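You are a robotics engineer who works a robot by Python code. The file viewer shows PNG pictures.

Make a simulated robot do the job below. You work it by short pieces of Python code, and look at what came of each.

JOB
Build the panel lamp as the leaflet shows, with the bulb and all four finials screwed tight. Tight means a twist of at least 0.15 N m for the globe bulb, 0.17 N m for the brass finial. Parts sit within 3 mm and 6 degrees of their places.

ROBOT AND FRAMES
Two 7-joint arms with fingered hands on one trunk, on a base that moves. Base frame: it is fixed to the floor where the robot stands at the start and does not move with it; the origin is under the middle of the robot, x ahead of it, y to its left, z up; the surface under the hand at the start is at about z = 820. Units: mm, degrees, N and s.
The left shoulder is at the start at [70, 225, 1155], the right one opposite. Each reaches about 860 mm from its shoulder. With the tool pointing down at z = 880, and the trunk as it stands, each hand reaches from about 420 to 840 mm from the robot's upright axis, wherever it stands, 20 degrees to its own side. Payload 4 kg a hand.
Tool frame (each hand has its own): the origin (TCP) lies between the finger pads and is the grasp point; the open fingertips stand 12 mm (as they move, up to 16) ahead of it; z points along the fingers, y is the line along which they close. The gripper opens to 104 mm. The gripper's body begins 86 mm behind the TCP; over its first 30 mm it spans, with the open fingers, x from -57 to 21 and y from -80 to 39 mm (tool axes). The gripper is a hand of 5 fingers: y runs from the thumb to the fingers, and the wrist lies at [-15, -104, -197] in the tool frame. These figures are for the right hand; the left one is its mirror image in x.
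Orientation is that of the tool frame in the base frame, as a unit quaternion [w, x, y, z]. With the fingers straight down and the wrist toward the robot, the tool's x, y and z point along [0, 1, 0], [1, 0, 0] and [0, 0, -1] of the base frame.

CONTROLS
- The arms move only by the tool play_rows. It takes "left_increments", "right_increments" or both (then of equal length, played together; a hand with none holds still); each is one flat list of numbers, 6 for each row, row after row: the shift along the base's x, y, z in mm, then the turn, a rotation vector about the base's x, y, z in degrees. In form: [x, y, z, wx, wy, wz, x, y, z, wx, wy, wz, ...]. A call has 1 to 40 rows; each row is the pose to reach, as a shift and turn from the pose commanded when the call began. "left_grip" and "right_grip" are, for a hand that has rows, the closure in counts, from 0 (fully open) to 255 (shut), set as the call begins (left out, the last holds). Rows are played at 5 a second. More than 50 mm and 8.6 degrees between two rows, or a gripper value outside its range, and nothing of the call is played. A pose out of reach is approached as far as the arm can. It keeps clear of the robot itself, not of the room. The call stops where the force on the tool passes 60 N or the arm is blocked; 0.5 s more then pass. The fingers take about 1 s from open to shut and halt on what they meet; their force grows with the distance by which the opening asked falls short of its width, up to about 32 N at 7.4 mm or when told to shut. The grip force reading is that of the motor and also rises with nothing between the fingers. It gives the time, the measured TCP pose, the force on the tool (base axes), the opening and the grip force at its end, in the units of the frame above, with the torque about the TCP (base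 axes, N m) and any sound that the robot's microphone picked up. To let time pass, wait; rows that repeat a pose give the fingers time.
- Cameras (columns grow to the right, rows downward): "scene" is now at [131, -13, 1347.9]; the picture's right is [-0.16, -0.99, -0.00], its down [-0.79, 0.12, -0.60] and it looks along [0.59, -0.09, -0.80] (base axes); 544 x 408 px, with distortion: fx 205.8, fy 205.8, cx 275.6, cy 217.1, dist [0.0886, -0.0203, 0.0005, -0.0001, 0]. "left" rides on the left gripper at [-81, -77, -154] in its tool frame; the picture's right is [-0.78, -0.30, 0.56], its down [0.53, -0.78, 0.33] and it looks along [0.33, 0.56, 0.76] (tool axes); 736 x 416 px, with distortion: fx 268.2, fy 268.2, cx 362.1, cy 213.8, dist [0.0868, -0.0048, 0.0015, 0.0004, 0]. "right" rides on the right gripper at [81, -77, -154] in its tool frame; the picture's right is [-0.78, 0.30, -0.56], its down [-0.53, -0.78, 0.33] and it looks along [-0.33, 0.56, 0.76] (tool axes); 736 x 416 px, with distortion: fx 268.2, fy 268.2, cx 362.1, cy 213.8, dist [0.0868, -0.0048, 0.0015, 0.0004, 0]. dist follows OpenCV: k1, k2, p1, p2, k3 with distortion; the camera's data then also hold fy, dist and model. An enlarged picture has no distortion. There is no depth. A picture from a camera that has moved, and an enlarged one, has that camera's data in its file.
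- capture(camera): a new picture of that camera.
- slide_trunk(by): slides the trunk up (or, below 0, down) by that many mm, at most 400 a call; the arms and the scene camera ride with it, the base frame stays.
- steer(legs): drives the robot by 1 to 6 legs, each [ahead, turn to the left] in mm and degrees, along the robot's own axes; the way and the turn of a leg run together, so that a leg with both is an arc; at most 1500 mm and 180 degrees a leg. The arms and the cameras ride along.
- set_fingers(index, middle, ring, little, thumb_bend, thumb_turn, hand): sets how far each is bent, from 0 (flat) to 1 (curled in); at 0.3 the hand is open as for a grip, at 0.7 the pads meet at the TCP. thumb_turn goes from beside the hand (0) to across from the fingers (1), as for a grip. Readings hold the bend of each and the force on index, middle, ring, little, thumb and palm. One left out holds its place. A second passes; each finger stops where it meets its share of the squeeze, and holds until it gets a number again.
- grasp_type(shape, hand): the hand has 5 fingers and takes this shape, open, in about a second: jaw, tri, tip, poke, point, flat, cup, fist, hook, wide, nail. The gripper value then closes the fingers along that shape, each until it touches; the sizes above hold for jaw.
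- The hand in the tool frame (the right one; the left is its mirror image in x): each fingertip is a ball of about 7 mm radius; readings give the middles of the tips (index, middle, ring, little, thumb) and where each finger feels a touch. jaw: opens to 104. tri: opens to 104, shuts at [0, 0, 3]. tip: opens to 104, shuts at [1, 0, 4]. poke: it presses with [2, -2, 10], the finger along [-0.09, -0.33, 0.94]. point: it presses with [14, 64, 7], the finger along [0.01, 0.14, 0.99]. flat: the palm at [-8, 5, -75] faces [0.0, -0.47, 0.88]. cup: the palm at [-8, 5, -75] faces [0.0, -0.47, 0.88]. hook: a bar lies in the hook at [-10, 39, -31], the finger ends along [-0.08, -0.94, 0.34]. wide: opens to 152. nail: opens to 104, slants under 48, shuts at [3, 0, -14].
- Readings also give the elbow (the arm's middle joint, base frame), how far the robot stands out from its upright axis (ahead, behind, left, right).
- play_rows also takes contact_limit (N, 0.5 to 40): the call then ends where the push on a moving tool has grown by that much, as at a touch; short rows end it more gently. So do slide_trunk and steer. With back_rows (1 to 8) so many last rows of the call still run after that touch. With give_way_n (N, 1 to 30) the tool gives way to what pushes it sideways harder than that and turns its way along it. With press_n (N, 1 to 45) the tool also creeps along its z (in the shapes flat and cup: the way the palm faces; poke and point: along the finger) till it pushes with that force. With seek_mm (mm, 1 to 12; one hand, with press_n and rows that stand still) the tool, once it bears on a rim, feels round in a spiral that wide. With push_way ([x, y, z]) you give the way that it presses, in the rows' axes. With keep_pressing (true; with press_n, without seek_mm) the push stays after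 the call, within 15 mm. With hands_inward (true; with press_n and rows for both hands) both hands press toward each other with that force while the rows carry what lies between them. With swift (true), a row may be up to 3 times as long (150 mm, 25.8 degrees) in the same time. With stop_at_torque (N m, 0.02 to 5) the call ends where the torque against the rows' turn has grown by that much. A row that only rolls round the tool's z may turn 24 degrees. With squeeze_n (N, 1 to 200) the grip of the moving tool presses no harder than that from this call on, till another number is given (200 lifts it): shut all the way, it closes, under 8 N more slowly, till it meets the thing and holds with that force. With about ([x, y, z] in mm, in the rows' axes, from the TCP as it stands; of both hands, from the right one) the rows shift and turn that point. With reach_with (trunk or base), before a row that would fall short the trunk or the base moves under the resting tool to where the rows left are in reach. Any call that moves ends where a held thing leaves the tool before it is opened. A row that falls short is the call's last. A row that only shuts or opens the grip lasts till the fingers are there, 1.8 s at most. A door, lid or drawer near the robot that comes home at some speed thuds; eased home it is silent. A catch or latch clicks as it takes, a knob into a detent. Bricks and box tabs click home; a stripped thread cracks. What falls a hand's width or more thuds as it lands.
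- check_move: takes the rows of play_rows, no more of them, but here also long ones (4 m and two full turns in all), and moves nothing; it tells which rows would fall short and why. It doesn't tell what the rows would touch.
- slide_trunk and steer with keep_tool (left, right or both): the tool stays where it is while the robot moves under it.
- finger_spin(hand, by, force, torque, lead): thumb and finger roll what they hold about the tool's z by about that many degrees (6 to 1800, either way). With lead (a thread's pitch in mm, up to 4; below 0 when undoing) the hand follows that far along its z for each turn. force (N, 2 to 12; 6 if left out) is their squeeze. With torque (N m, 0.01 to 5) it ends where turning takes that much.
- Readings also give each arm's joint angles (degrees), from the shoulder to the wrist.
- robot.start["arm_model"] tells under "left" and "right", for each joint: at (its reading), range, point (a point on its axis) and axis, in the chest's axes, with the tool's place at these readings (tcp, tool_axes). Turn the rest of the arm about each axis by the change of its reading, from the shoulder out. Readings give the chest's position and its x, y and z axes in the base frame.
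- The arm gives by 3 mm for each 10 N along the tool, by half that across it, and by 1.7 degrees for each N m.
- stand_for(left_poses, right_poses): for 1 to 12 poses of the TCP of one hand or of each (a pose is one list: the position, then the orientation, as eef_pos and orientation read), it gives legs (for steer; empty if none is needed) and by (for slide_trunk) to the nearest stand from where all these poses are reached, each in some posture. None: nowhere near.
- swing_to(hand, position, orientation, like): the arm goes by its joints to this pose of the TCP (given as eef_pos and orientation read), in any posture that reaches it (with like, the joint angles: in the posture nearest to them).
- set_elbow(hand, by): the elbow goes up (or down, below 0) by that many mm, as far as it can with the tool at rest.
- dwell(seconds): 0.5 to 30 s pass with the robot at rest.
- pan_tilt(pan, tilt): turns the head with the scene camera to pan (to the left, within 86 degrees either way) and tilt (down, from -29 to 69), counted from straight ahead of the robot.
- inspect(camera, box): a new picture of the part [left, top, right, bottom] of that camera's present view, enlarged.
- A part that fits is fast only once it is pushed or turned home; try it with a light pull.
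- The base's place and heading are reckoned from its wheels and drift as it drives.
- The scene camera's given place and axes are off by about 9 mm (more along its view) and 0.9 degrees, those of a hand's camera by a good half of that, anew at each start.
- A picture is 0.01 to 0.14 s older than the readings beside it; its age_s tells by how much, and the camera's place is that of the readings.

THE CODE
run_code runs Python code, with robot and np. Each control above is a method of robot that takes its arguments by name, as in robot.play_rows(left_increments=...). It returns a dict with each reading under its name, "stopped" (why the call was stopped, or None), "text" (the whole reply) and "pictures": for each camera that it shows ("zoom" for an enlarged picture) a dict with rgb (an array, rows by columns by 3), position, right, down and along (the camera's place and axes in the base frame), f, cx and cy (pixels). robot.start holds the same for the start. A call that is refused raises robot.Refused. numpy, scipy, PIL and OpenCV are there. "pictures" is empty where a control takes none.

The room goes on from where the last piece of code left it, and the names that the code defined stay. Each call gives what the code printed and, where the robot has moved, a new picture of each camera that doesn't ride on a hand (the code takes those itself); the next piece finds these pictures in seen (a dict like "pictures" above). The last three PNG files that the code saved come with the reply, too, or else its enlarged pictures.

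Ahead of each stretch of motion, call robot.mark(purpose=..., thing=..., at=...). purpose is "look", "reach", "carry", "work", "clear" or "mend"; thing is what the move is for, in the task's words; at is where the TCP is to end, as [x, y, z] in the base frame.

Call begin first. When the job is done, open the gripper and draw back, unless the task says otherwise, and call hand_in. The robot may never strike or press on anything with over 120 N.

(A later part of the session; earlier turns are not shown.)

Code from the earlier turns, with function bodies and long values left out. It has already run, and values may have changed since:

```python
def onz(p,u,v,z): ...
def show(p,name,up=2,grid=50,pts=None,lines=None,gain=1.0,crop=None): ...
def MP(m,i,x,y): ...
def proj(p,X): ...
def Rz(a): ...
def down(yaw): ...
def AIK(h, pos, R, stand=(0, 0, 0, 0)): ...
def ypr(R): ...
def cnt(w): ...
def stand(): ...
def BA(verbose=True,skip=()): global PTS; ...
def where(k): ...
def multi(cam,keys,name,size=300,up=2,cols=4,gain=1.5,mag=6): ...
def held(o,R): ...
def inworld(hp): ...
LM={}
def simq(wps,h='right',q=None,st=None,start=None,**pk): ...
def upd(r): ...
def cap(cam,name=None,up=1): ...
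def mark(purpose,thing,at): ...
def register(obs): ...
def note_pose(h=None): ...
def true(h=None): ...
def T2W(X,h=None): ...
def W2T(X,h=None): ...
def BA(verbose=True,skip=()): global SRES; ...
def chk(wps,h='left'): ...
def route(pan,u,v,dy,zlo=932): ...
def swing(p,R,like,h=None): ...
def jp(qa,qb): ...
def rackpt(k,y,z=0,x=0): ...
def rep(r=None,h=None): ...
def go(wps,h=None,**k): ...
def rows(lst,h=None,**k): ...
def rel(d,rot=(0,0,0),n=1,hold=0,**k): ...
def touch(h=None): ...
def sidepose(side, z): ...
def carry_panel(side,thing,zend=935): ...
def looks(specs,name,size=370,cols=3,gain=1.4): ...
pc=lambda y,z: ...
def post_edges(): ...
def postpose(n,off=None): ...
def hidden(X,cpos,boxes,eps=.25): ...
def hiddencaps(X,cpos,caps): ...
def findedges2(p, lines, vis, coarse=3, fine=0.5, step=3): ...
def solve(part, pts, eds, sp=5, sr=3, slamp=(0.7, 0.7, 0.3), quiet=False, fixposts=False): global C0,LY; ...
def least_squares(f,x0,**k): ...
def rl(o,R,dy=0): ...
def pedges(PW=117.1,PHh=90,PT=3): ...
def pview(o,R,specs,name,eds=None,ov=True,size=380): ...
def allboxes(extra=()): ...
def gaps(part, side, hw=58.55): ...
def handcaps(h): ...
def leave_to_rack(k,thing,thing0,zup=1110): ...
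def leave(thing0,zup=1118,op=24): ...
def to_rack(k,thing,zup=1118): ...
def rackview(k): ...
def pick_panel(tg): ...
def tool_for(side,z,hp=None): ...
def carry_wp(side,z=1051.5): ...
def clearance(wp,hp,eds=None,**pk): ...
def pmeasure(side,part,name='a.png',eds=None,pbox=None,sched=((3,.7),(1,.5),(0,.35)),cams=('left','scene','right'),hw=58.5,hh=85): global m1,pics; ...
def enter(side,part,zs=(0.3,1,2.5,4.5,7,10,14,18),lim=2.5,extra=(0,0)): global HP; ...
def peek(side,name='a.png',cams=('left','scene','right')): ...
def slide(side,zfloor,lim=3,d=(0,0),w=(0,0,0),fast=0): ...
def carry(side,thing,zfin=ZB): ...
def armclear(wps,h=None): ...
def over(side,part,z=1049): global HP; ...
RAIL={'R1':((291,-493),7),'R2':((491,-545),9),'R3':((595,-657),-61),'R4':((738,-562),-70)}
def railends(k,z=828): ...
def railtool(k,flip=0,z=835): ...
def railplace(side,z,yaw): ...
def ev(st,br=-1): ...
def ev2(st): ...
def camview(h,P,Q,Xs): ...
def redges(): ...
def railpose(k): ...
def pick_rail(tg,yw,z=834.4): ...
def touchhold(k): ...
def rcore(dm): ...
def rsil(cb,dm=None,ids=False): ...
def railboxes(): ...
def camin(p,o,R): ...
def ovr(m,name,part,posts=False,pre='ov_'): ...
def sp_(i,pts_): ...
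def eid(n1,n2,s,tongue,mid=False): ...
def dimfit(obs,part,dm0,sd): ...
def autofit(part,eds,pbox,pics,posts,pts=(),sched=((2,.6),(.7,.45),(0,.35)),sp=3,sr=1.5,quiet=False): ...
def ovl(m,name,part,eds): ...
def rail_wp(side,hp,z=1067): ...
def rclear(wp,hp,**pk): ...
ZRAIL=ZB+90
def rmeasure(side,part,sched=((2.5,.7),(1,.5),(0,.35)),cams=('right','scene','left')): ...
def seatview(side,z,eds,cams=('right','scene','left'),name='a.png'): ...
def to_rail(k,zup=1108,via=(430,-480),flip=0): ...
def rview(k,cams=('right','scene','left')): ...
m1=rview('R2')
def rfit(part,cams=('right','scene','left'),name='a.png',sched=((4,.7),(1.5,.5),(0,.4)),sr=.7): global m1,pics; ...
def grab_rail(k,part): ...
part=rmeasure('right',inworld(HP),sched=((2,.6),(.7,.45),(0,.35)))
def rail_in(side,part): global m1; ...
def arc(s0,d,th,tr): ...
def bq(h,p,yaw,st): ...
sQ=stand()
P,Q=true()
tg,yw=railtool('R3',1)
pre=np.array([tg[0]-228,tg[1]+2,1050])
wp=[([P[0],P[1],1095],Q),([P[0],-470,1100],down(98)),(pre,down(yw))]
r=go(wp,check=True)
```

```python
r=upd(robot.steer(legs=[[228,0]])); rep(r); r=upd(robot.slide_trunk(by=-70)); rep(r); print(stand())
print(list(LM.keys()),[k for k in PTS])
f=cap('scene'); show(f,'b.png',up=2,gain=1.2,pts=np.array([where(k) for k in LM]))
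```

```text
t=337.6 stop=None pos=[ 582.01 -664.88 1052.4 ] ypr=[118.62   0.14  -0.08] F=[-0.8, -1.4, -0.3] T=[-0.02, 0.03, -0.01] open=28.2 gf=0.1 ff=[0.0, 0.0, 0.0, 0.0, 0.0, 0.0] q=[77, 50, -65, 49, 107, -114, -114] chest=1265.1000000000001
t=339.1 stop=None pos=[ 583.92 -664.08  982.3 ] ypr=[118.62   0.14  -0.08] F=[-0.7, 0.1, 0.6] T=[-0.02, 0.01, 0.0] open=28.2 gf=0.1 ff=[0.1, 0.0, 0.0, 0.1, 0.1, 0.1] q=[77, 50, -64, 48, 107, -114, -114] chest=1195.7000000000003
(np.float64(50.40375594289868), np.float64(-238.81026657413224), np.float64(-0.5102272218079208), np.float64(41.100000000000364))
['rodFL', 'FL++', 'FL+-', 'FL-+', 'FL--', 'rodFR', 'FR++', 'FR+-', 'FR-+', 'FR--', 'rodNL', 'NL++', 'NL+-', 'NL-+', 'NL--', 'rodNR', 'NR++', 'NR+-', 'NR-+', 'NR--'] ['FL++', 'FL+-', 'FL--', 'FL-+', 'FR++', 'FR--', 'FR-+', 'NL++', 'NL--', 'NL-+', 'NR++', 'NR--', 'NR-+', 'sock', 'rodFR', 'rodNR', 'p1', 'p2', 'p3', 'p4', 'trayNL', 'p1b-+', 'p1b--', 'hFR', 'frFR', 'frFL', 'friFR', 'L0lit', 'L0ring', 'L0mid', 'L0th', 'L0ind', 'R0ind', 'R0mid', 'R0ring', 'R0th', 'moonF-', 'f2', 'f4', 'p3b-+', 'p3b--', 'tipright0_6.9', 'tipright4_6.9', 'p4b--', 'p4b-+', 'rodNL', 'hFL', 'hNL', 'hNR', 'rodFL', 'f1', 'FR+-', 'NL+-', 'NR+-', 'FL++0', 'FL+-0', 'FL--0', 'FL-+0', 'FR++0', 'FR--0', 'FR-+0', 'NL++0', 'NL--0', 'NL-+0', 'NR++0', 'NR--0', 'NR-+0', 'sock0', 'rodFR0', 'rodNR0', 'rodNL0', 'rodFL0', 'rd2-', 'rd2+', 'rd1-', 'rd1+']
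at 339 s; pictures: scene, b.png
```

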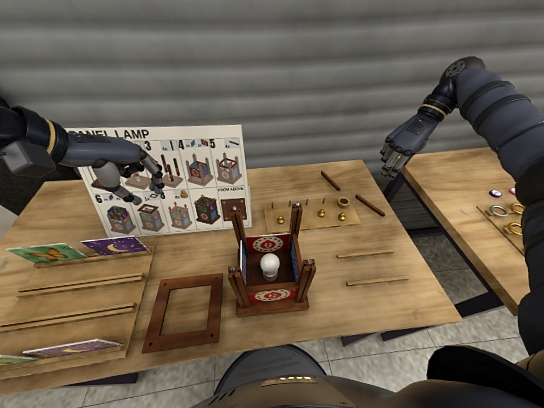

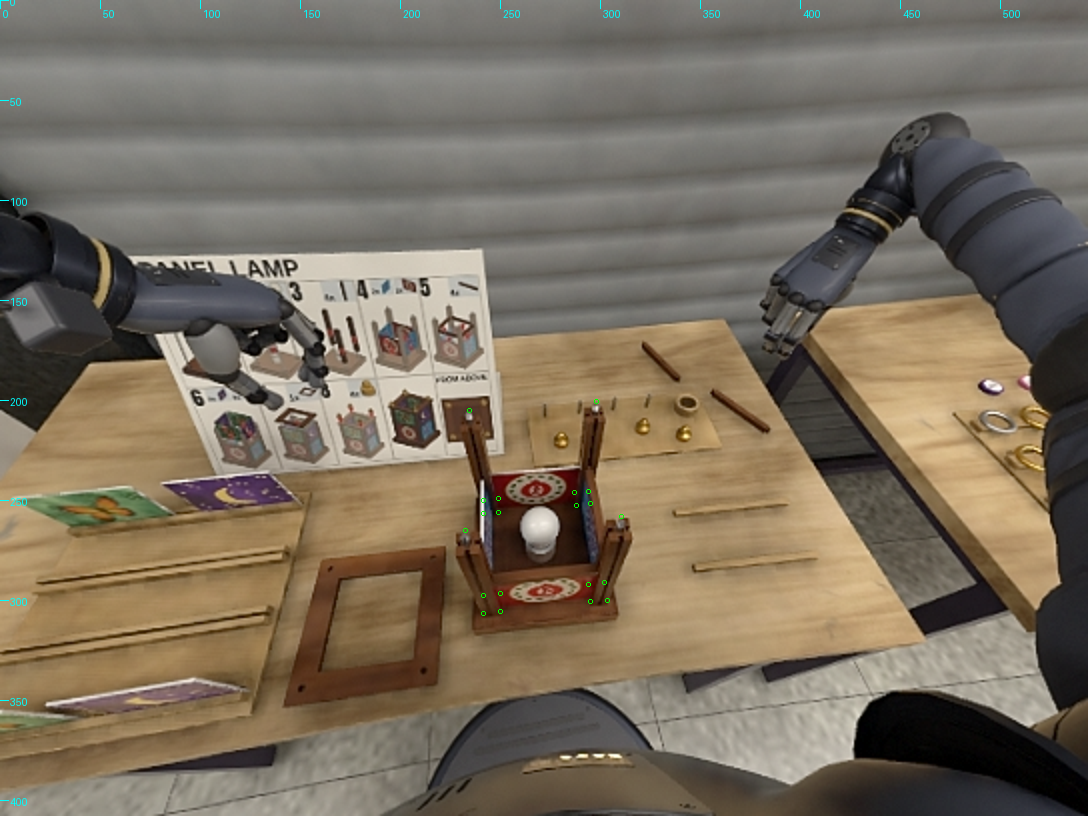

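```python
KEYS=['rodFL','rodFR','rodNL','rodNR','hFL','hFR','hNL','hNR']
m1=multi('scene',KEYS,'a.png',size=280,up=2); print({k:where(k).round(1) for k in KEYS})
```

```text
{'rodFL': array([ 464.6, -219.9, 1060.8]), 'rodFR': array([ 455.8, -349.6, 1060.8]), 'rodNL': array([ 334.9, -211.1, 1060.8]), 'rodNR': array([ 326.1, -340.8, 1060.8]), 'hFL': array([426.9,  -7.5, 828.4]), 'hFR': array([ 418.3, -137.2,  828.5]), 'hNL': array([297.2,   1. , 828.4]), 'hNR': array([ 288.6, -128.7,  828.4])}
at 339 s; pictures: a.png
```

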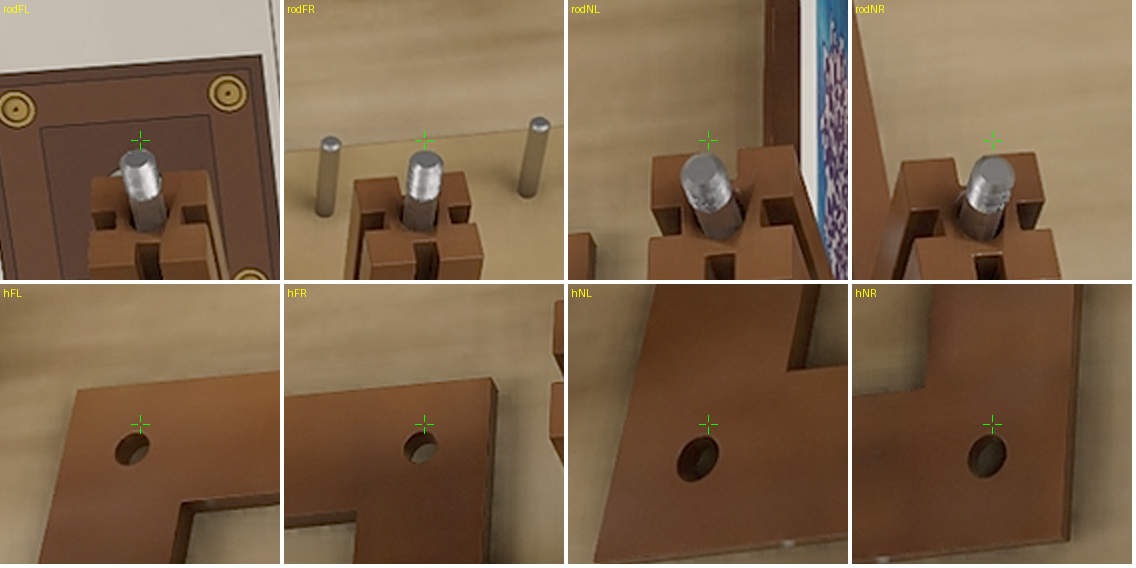

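```python
pk=[(136.5,159),(426,161),(701,168),(994,169),(132,448.5),(420,447),(698,458),(987,456)]
register([(k,MP(m1,i,*pk[i])) for i,k in enumerate(KEYS)]); print(stand())
ZT=821.0
part=rfit(railpose('R3'),cams=('right','scene'))
```

```text
drift [ 5.25 -0.03 -0.13] res [0.6  0.4  0.81 0.19 0.15 0.29 0.23 0.47]
(np.float64(55.095952338944365), np.float64(-238.95245387011016), np.float64(-0.6429046260971083), np.float64(41.100000000000364))
lamp [ 395.38 -280.36] -3.86 posts {'FL': [0.0, -0.0, 0.0], 'FR': [0.0, 0.0, -0.2], 'NL': [0.0, -0.0, 0.0], 'NR': [-0.0, -0.0, 0.0]} 
 views [('right', [0.49, 0.53, 0.54, 0.02, -0.02, 0.01]), ('scene', [-0.03, -0.03, -0.03, 0.0, 0.0, -0.0])]
 edges {('right', 'part'): (466, 0.03), ('scene', 'part'): (162, 0.06)}
[ 597.49 -661.04  821.26] [ -0.16  -0.24 -61.49] hold [-11.    -0.89 160.48] tcp [ 587.54 -666.37  981.72] [ 587.63 -665.46  982.3 ]
at 339 s; pictures: a.png
```

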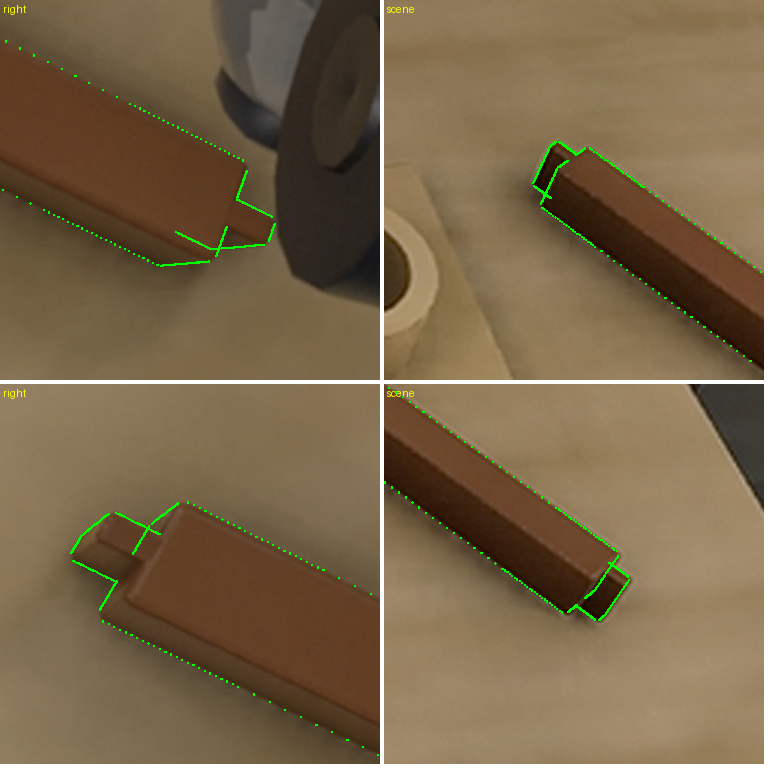

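```python
part=(part[0],part[1]@Rz(180)); o,R=part; yw=np.degrees(np.arctan2(R[1,0],R[0,0])); t=o+Rz(yw)@[1,12,13.2]
r=go([(t,down(yw))],check=True)
def grab_rail(k,part,cams=('right','scene')):
    o,R=part; yw=np.degrees(np.arctan2(R[1,0],R[0,0])); RAIL[k]=(tuple(o[:2]),yw); t=o+Rz(yw)@[.8,12,12.6]
    go([(t,down(yw))],v=8,acc=6,contact_limit=3); rel([0,0,0],grip=255,squeeze_n=7,hold=3); touch()
    g=touchhold(k); g[0][2]=o[2]; return rfit(g,cams=cams,sched=((2.5,.7),(1,.5),(0,.4)),sr=2)
if 'every row is in reach' in r['text']:
    go([(t+[0,0,22],down(yw))],v=35); part=rfit(part,cams=('right','scene'),sched=((2,.6),(0,.4)))
    part=grab_rail('R3',part); HP=held(*part)
    wp=rail_wp('left',HP); r=go(wp,check=True,blend=45); cl=rclear(wp,HP,blend=45); print(cl, wp[-1][0],ypr(wp[-1][1])); print(simq(wp).round().astype(int)[::3])
```

```text
6 rows: every row is in reach
right fingertips at the last pose, as now bent (base frame): [[569.0, -644.0, 832.0], [583.0, -635.0, 830.0], [612.0, -652.0, 891.0], [622.0, -647.0, 897.0], [597.0, -677.0, 832.0]]
t=340.6 stop=None pos=[ 583.62 -665.84  856.4 ] ypr=[118.49   0.11   0.03] F=[0.5, 0.2, -0.3] T=[0.01, 0.01, -0.01] open=28.2 gf=0.0 ff=[0.0, 0.1, 0.1, 0.1, 0.0, 0.1] q=[66, 45, -64, 40, 103, -104, -125] chest=1195.8000000000002
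   > right joints allow a turn about the tool's z of: [280.0, -50.0]
lamp [ 395.38 -280.36] -3.86 posts {'FL': [0.0, -0.0, 0.0], 'FR': [0.0, 0.0, -0.1], 'NL': [0.0, -0.0, 0.0], 'NR': [-0.0, -0.0, 0.0]} 
 views [('right', [-0.73, -0.2, 0.05, 0.0, -0.0, 0.0]), ('scene', [0.05, 0.01, -0.0, 0.0, -0.0, 0.0])]
 edges {('right', 'part'): (283, 0.02), ('scene', 'part'): (134, 0.06)}
[ 597.64 -660.7   821.46] [ -0.08   0.16 118.45] hold [-13.93  -1.11  36.26] tcp [ 584.92 -666.52  857.71] [ 583.62 -665.84  856.4 ]
t=341.9 stop=None pos=[ 586.03 -664.45  832.9 ] ypr=[118.63  -0.42   0.25] F=[-0.4, -0.5, -0.7] T=[0.01, 0.01, -0.02] open=28.2 gf=0.0 ff=[0.1, 0.0, 0.0, 0.0, 0.1, 0.0] q=[64, 43, -64, 37, 102, -103, -127] chest=1195.8000000000002
   > right joints allow a turn about the tool's z of: [280.0, -50.0]
t=343.8 stop=None pos=[ 586.33 -664.95  833.1 ] ypr=[118.63  -0.42   0.25] F=[0.4, -0.4, 0.6] T=[0.01, -0.02, -0.02] open=5.0 gf=7.0 ff=[3.5, 3.9, 0.1, 0.0, 7.2, 0.0] q=[64, 43, -64, 36, 102, -103, -127] chest=1195.8000000000002
   > right joints allow a turn about the tool's z of: [280.0, -50.0]
['right_fingertips: [[8.6, 9.0, 3.9], [-9.1, 9.6, 4.2], [-25.1, -6.6, -62.3], [-35.2, -7.8, -66.8], [-0.1, -11.3, 3.7]]', 'right_touch: [[8.7, 3.5, 3.9], [-9.0, 5.0, 3.4], -, -, [0.2, -6.5, 2.9]]']
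lamp [ 395.38 -280.36] -3.86 posts {'FL': [0.0, -0.0, 0.0], 'FR': [0.0, 0.0, -0.1], 'NL': [0.0, -0.0, 0.0], 'NR': [-0.0, -0.0, 0.0]} 
 views [('right', [1.05, 0.28, 0.18, -0.0, 0.0, -0.01]), ('scene', [-0.07, -0.02, -0.01, 0.0, 0.0, -0.01])]
 edges {('right', 'part'): (241, 0.02), ('scene', 'part'): (68, 0.15)}
[ 596.58 -659.79  820.68] [  0.45   0.77 119.51] hold [-10.87  -0.63  12.47] tcp [ 586.76 -664.39  833.19] [ 586.33 -664.95  833.1 ]
18 rows: every row is in reach
right fingertips at the last pose, as now bent (base frame): [[380.0, -198.0, 1075.0], [398.0, -198.0, 1075.0], [412.0, -216.0, 1141.0], [422.0, -218.0, 1147.0], [387.0, -218.0, 1076.0]]
[325, 325, 325, 325, 325, 325, 325, 325, 325, 324, 321, 318, 314, 308, 302, 295, 288, 281, 274, 267, 260, 253, 246, 239, 232, 224, 217, 210, 203, 196, 189, 181, 174, 167, 160, 153, 146, 138, 131, 124, 118, 111, 105, 98, 92, 85, 79, 72, 66, 59, 53, 45, 38, 31, 26, 22, 22, 23, 27, 33, 40, 47, 54, 60, 59, 53, 47, 41, 35, 31, 27, 24, 23, 22, 20, 18, 15, 12, 10, 8, 7] [ 388.87 -213.93 1079.37] [85.19 -0.16 -0.5 ]
[[  65   44  -64   38  102 -104 -126]
 [  65   55  -59   67  109 -103 -101]
 [  67   61  -55   93  116  -95  -72]
 [  74   59  -53  110  117  -88  -43]
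 [  79   48  -58  123  107  -79  -15]
 [  85   31  -65  127   94  -74   10]]
at 344 s; pictures: scene, a.png
```

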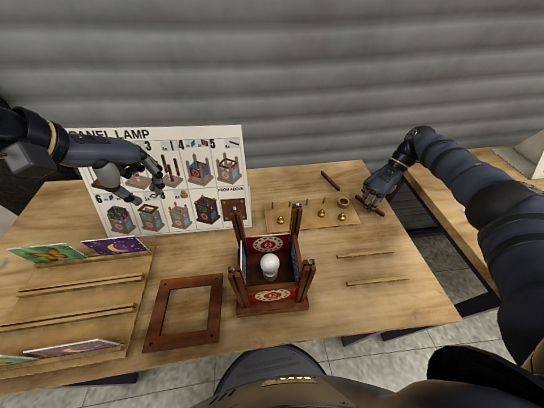

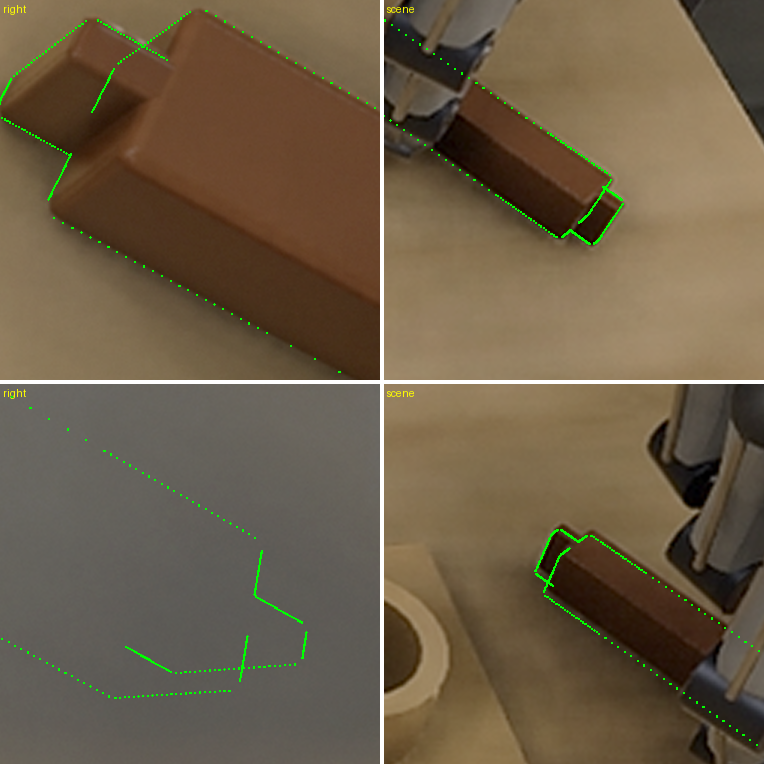

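```python
mark('carry','rail',tool_for('left',ZRAIL,HP)[0]); go(wp,blend=45,v=38); touch()
part=rmeasure('left',inworld(HP))
```

```text
t=348.1 stop=None pos=[ 389.25 -214.3  1079.  ] ypr=[84.97 -0.36 -0.33] F=[-1.6, -0.1, -0.1] T=[0.05, -0.03, -0.01] open=4.0 gf=7.8 ff=[3.5, 3.5, 0.0, 0.0, 7.1, 0.0] q=[86, 29, -69, 128, 90, -71, 14] chest=1196.7000000000003
   > right joints allow a turn about the tool's z of: [160.0, -190.0]
['right_fingertips: [[8.6, 9.0, 3.9], [-9.1, 9.6, 4.2], [-26.3, -4.7, -64.9], [-37.2, -5.6, -70.2], [-0.1, -11.3, 3.7]]', 'right_touch: [[9.7, 3.6, 3.6], [-8.8, 4.2, 3.7], -, -, [0.3, -5.8, 3.0]]']
lamp [ 395.33 -280.45] -3.99 posts {'FL': [-0.1, 0.0, -0.1], 'FR': [0.0, 0.0, -0.0], 'NL': [0.1, -0.0, -0.1], 'NR': [-0.0, -0.0, 0.0]} 
 views [('left', [-1.23, 0.85, -0.37, 0.0, -0.02, -0.05]), ('right', [-0.4, -0.06, 0.5, -0.0, 0.02, -0.01]), ('scene', [0.1, -0.05, 0.05, -0.0, -0.0, 0.0])]
 edges {('left', 'part'): (105, 0.05), ('left', 'FL'): (231, 0.07), ('right', 'part'): (112, 0.07), ('right', 'NL'): (212, 0.05), ('scene', 'part'): (107, 0.07), ('scene', 'FL'): (6, 0.17), ('scene', 'NL'): (88, 0.06)}
part in lamp [  -0.02   64.1  1066.75] rot [-2.33  0.93 -0.76]
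NL across -0.09  room 0.76  height 21.92
FL across -1.70  room 0.80  height 20.05
hold [-11.28  -1.04  12.98]
at 348 s; pictures: scene, a.png, ov_a.png
```

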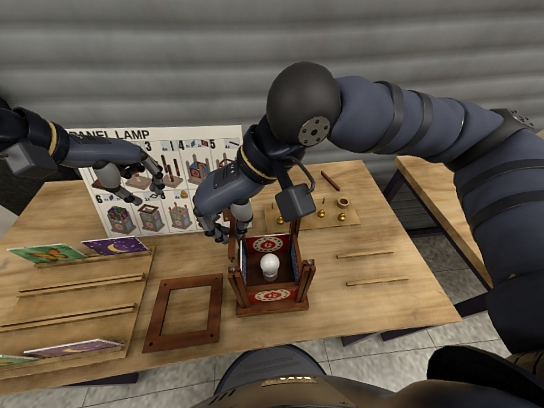

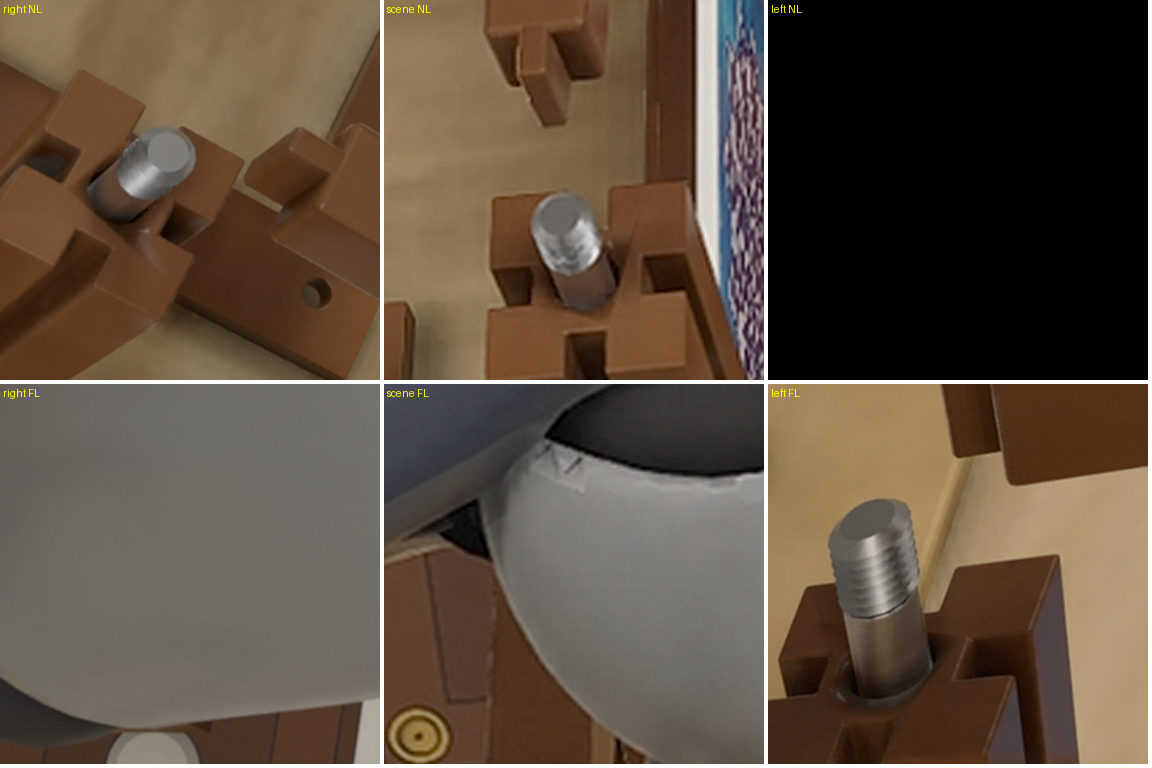

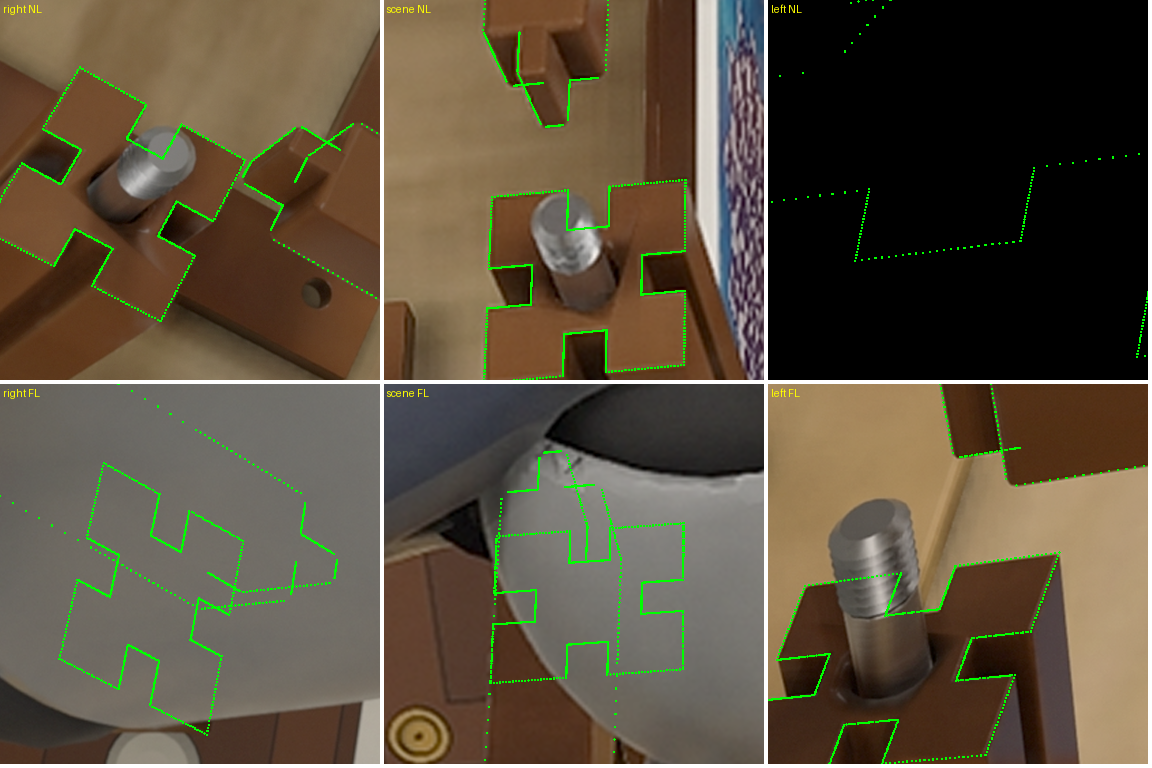

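```python
over('left',part); part=rmeasure('left',inworld(HP),sched=((2,.6),(.7,.45),(0,.35))); P,Q=true(); a=armclear([(P-[0,0,107],Q)])
```

```text
t=349.0 stop=None pos=[ 389.84 -214.4  1060.6 ] ypr=[85.54  1.66 -1.56] F=[0.2, -0.5, 0.4] T=[0.0, -0.01, 0.0] open=4.0 gf=6.6 ff=[3.5, 3.6, 0.1, 0.0, 7.0, 0.1] q=[84, 31, -71, 130, 87, -67, 12] chest=1193.3000000000002
   > right joints allow a turn about the tool's z of: [160.0, -190.0]
lamp [ 395.41 -280.53] -4.0 posts {'FL': [-0.2, 0.0, -0.1], 'FR': [0.0, 0.0, -0.0], 'NL': [0.2, -0.0, -0.0], 'NR': [-0.0, -0.0, 0.0]} 
 views [('left', [-1.2, 0.73, -0.43, 0.01, -0.01, -0.05]), ('right', [-0.45, -0.34, -0.43, 0.0, 0.01, -0.01]), ('scene', [0.1, -0.03, 0.05, -0.0, -0.0, 0.0])]
 edges {('left', 'part'): (149, 0.05), ('left', 'FL'): (211, 0.07), ('right', 'part'): (105, 0.08), ('right', 'NL'): (227, 0.04), ('scene', 'part'): (105, 0.07), ('scene', 'FL'): (15, 0.2), ('scene', 'NL'): (86, 0.07)}
part in lamp [   1.09   65.16 1048.4 ] rot [-0.34 -0.1  -0.16]
NL across 0.33  room 1.81  height 2.54
FL across -0.02  room -0.36  height 2.74
hold [-11.3   -0.87  13.48]
q [ 72.  33. -82. 130.  70. -60.  10.] wrist [ 391. -325. 1148.] elbow [ 394. -633. 1109.] forearm axis to rod tips {'FL': 155, 'FR': 106, 'NL': 154, 'NR': 107} camera {'FL': 185, 'FR': 174, 'NL': 97, 'NR': 72}
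at 349 s; pictures: scene, a.png, ov_a.png
```

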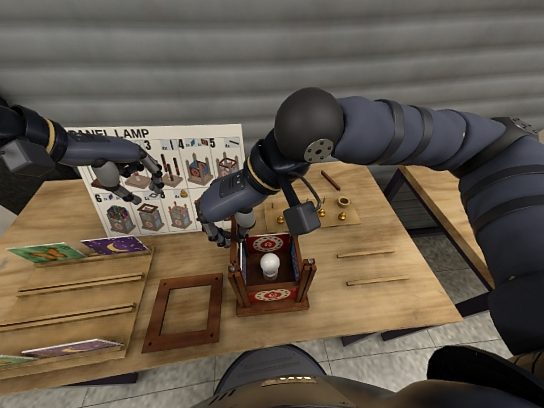

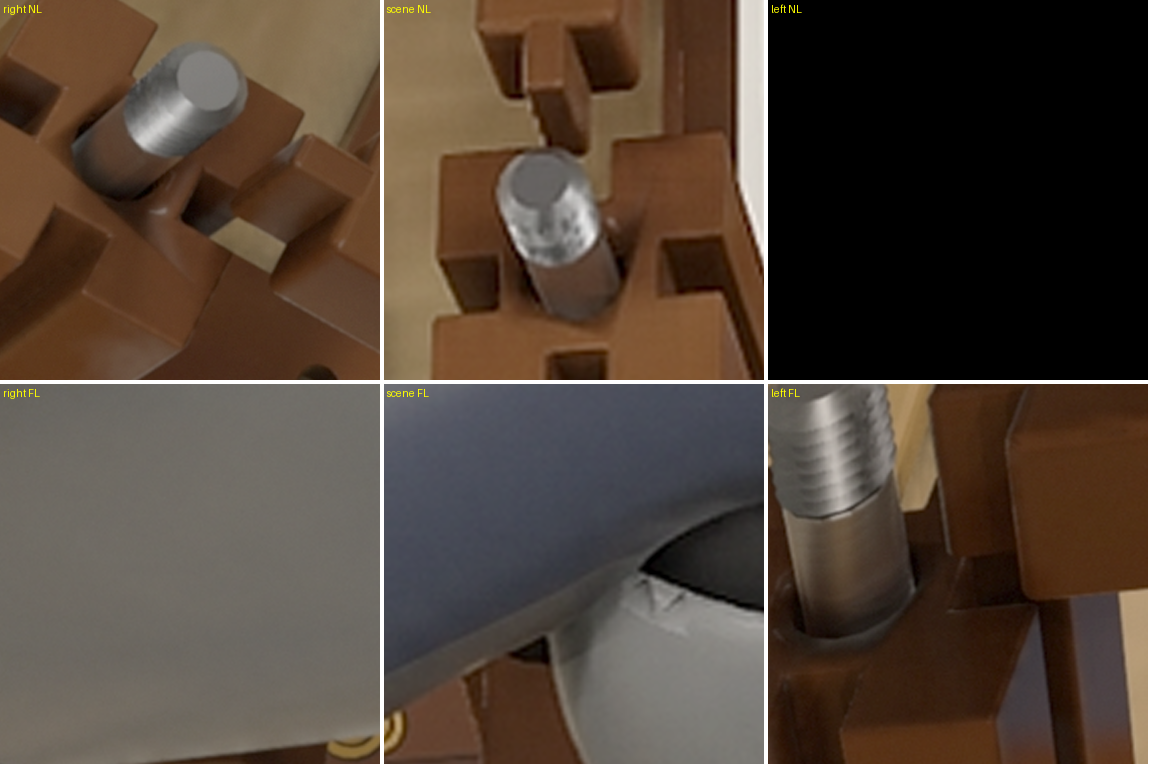

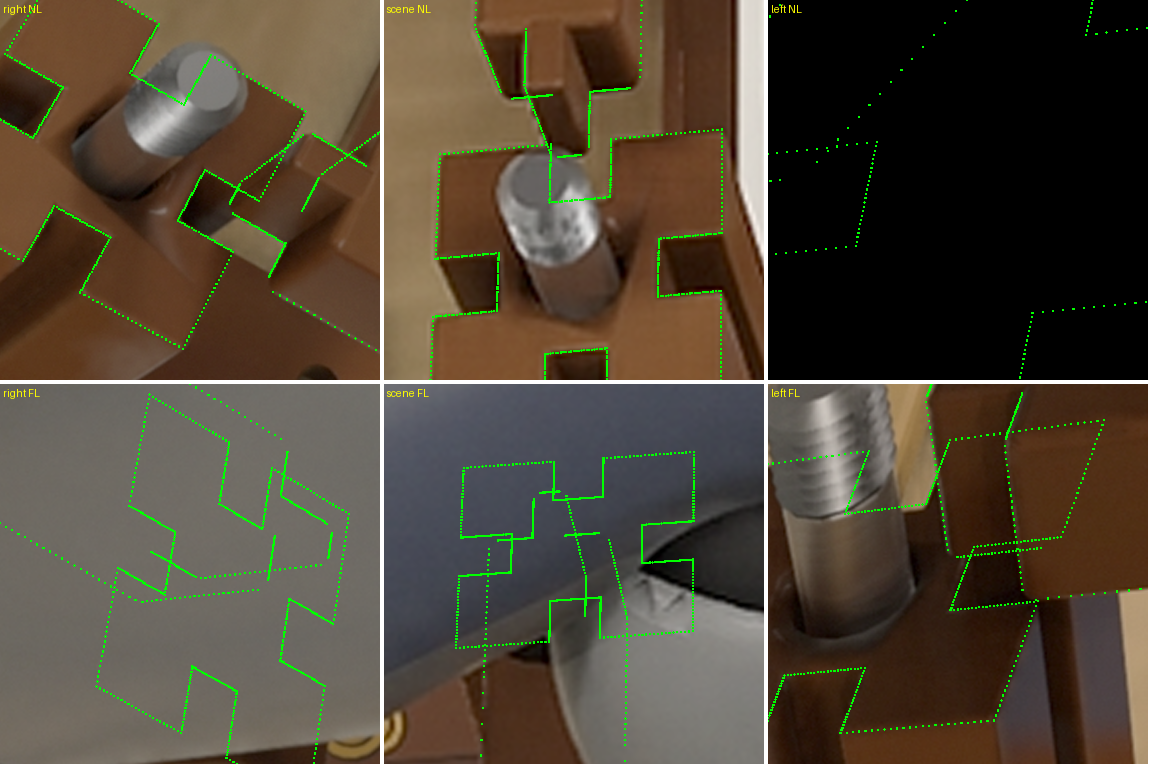

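```python
rail_in('left',part)
```

```text
NL across 0.33  room 1.81  height 2.54
FL across -0.02  room -0.36  height 2.74
shift [-1.1  -0.12  0.  ] yaw 0.17
t=351.2 stop=None pos=[ 388.25 -213.59 1036.9 ] ypr=[85.54  1.66 -1.56] F=[0.1, 1.1, -0.2] T=[-0.01, -0.02, 0.02] open=4.0 gf=7.0 ff=[3.5, 3.6, 0.0, 0.1, 7.1, 0.1] q=[82, 32, -74, 131, 83, -66, 12] chest=1193.3000000000002
   > right joints allow a turn about the tool's z of: [140.0, -200.0]
part in lamp [  -0.64   65.95 1024.81] rot [-0.31  0.01 -0.24]
['right_fingertips: [[8.6, 9.0, 3.9], [-9.1, 9.6, 4.2], [-26.3, -4.7, -64.9], [-37.2, -5.6, -70.2], [-0.1, -11.3, 3.7]]', 'right_touch: [[9.1, 3.2, 3.8], [-8.9, 3.9, 4.2], -, -, [-0.9, -6.5, 3.3]]']
t=355.8 stop=stopped in row 20 (right hand): the force on the tool changed by as much as was asked; the commanded pose now lies on the row's line, as far along as the tool got pos=[ 389.45 -213.4   956.2 ] ypr=[85.54  1.77 -1.57] F=[0.1, 0.4, 1.1] T=[0.0, -0.01, -0.03] open=4.0 gf=7.0 ff=[3.5, 3.7, 0.0, 0.0, 7.5, 0.0] q=[72, 33, -81, 130, 70, -61, 10] chest=1193.3000000000002
   > right joints allow a turn about the tool's z of: [130.0, -200.0]
   > stopped in row 20 (right hand): the force on the tool changed by as much as was asked; the commanded pose now lies on the row's line, as far along as the tool got
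part in lamp [  0.54  65.87 943.15] rot [-0.31 -0.08 -0.25]
['right_fingertips: [[8.6, 9.0, 3.9], [-9.1, 9.6, 4.2], [-26.3, -4.7, -64.9], [-37.2, -5.6, -70.2], [-0.1, -11.3, 3.7]]', 'right_touch: [[8.7, 4.1, 4.0], [-9.4, 4.5, 3.4], -, -, [0.9, -6.2, 3.0]]']
at 356 s; pictures: scene, b.png, a.png
```

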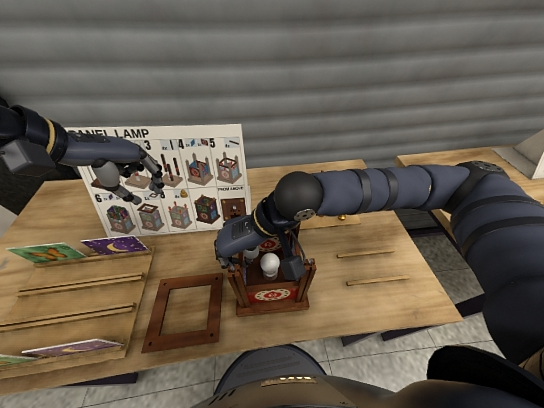

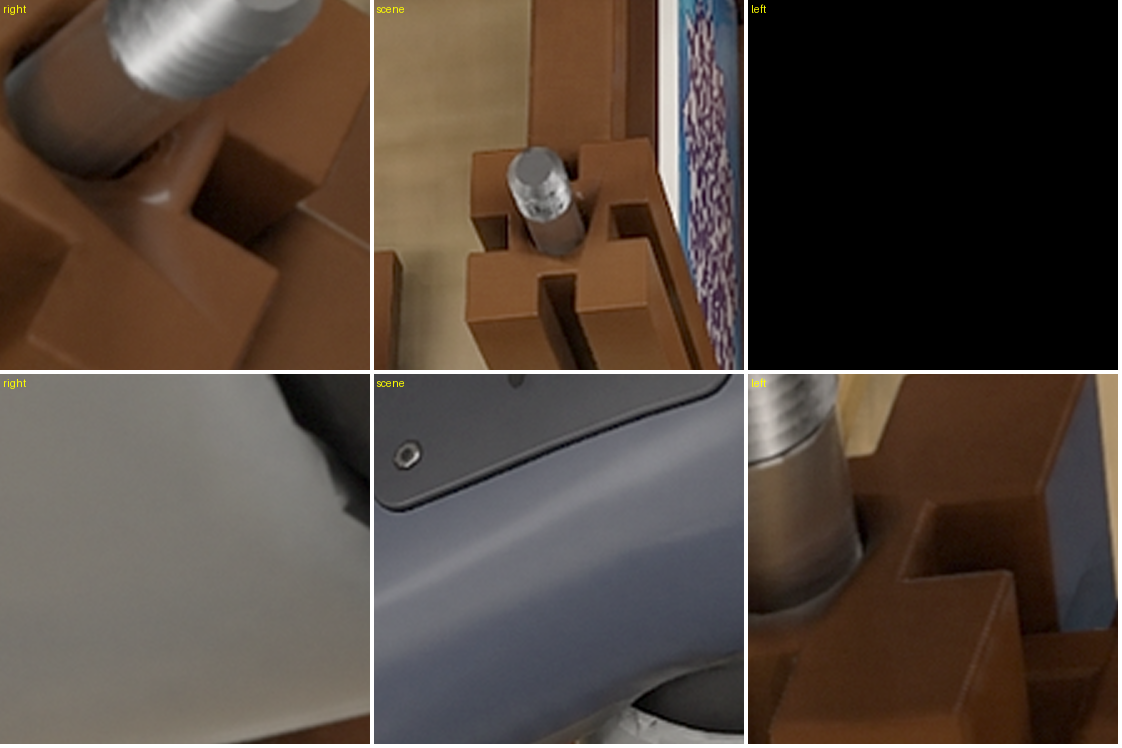

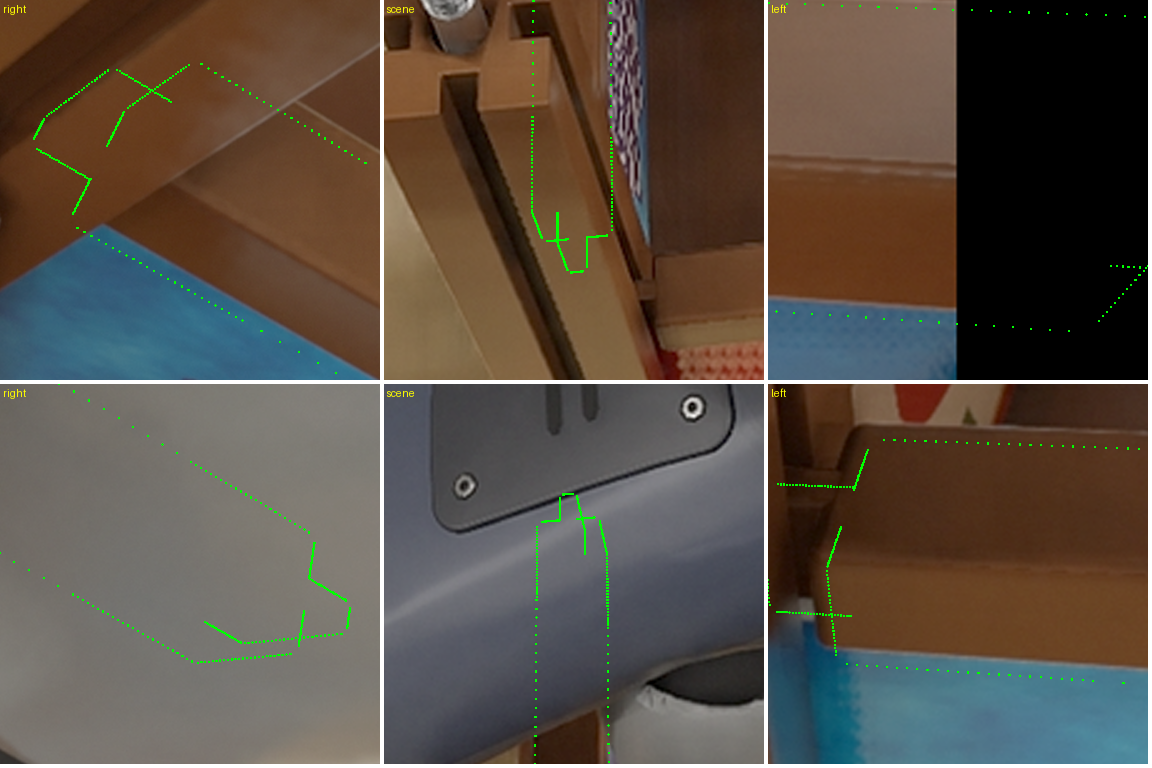

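```python
f=cap('left'); show(f,'a.png',up=1.4,gain=1.3)
f=cap('scene'); show(f,'b.png',up=2,gain=1.4,lines=[[[x,-1200,0],[x,1200,0]] for x in(900,1000,1100)])
for x in(900,1000,1100,1200): print(x,[proj(f,np.array([x,y,0.])).round().tolist() for y in(-1000,-900,1500)])
print(onz(f,365,160,821),onz(f,45,181,821))
```

```text
900 [[354.0, 240.0], [341.0, 242.0], [-40.0, 302.0]]
1000 [[349.0, 229.0], [337.0, 231.0], [-29.0, 285.0]]
1100 [[344.0, 219.0], [332.0, 221.0], [-19.0, 270.0]]
1200 [[340.0, 210.0], [328.0, 211.0], [-9.0, 256.0]]
[ 838.39 -753.39  821.  ] [894.67 452.5  821.  ]
at 356 s; pictures: a.png, b.png
```

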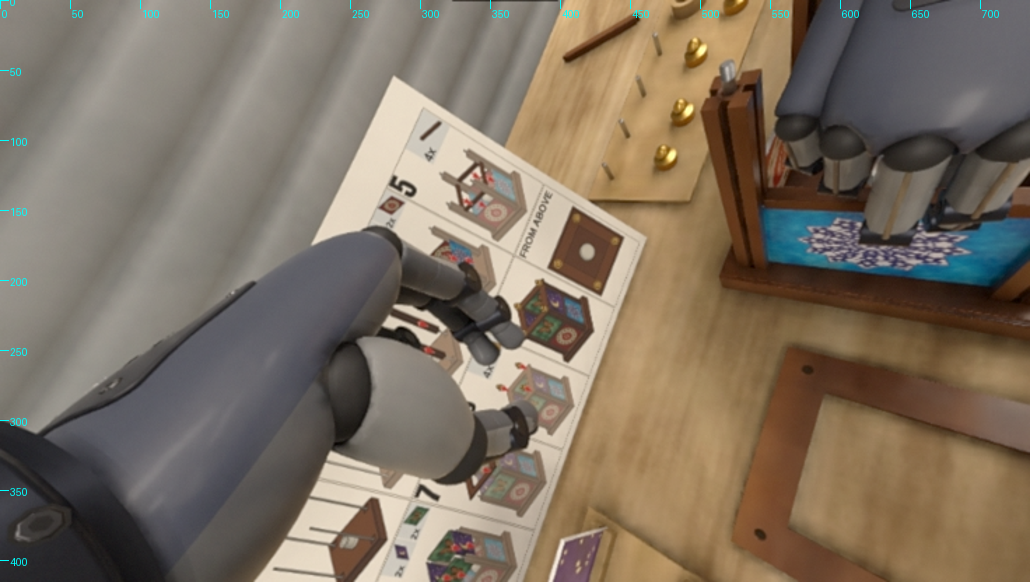

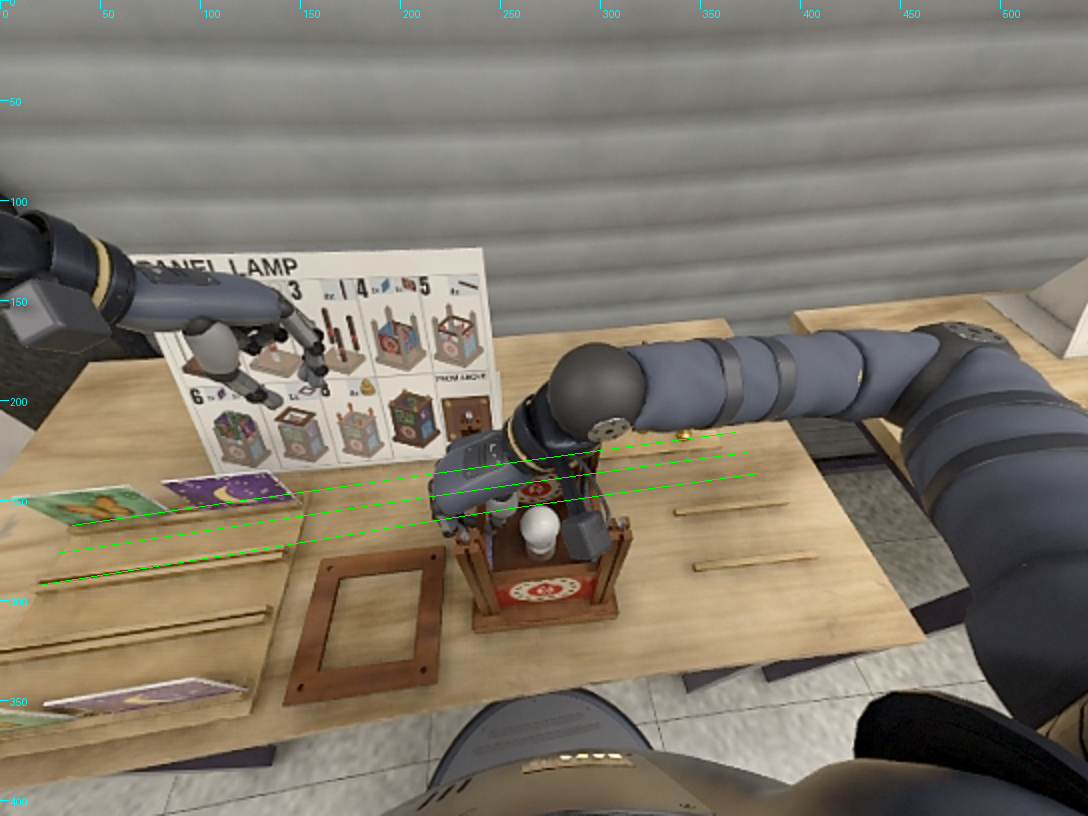

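```python
P,Q=true(); tg,yw=railtool('R4'); wp=[([P[0],P[1],1105],Q),([540,-440,1105],down(10)),(tg+[0,0,90],down(yw)),(tg+[0,0,25],down(yw))]
print(simq(wp).round().astype(int)[::3]); r=go(wp,check=True)
if 'every row is in reach' in r['text']:
    mark('clear','rail',[P[0],P[1],1105]); rel([0,0,0],grip=cnt(28),hold=1,quiet=True); mark('reach','rail',tg); go(wp,v=40,w=8)
    part=rfit(railpose('R4'),cams=('right','scene','left'))
    m2=seatview('left',ZRAIL,rsil,cams=('scene','left'),name='b.png')
```

```text
[[ 73  33 -80 130  72 -62  10]
 [ 86  31 -69 129  90 -69  12]
 [ 90  40 -66 130  89 -73  24]
 [ 90  50 -67 131  83 -77  36]
 [ 91  56 -68 128  77 -82  48]
 [ 90  57 -72 121  66 -87  61]
 [ 86  51 -78 111  55 -91  76]
 [ 82  43 -81  93  48 -95  89]
 [ 80  31 -82  67  44 -95  98]
 [ 75  24 -83  51  42 -88 101]]
29 rows: every row is in reach
right fingertips at the last pose, as now bent (base frame): [[761.0, -560.0, 855.0], [745.0, -567.0, 855.0], [725.0, -558.0, 924.0], [713.0, -561.0, 929.0], [747.0, -544.0, 856.0]]
t=363.5 stop=None pos=[ 748.42 -562.89  859.7 ] ypr=[-71.47  -0.19  -0.26] F=[0.4, 0.4, -0.1] T=[0.01, 0.04, -0.01] open=26.1 gf=0.1 ff=[0.0, 0.0, 0.0, 0.0, 0.0, 0.1] q=[73, 24, -82, 51, 40, -88, 102] chest=1196.8000000000002
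   > right joints allow a turn about the tool's z of: [20.0, -130.0]
lamp [ 395.41 -280.53] -4.0 posts {'FL': [-0.0, 0.0, -0.0], 'FR': [0.0, 0.0, -0.0], 'NL': [0.0, -0.0, -0.0], 'NR': [-0.0, -0.0, 0.0]} 
 views [('left', [-0.59, -0.36, -0.12, -0.01, 0.04, -0.06]), ('right', [0.56, 0.43, 0.18, 0.0, 0.01, 0.02]), ('scene', [0.0, -0.0, -0.0, 0.0, -0.0, -0.0])]
 edges {('left', 'part'): (275, 0.06), ('right', 'part'): (296, 0.05), ('scene', 'part'): (97, 0.06)}
[ 739.25 -567.41  821.14] [ -0.55  -0.4  -71.92] hold [-11.28   0.47  38.56] tcp [ 749.7  -563.2   859.71] [ 748.42 -562.89  859.7 ]
at 364 s; pictures: scene, a.png, b.png
```

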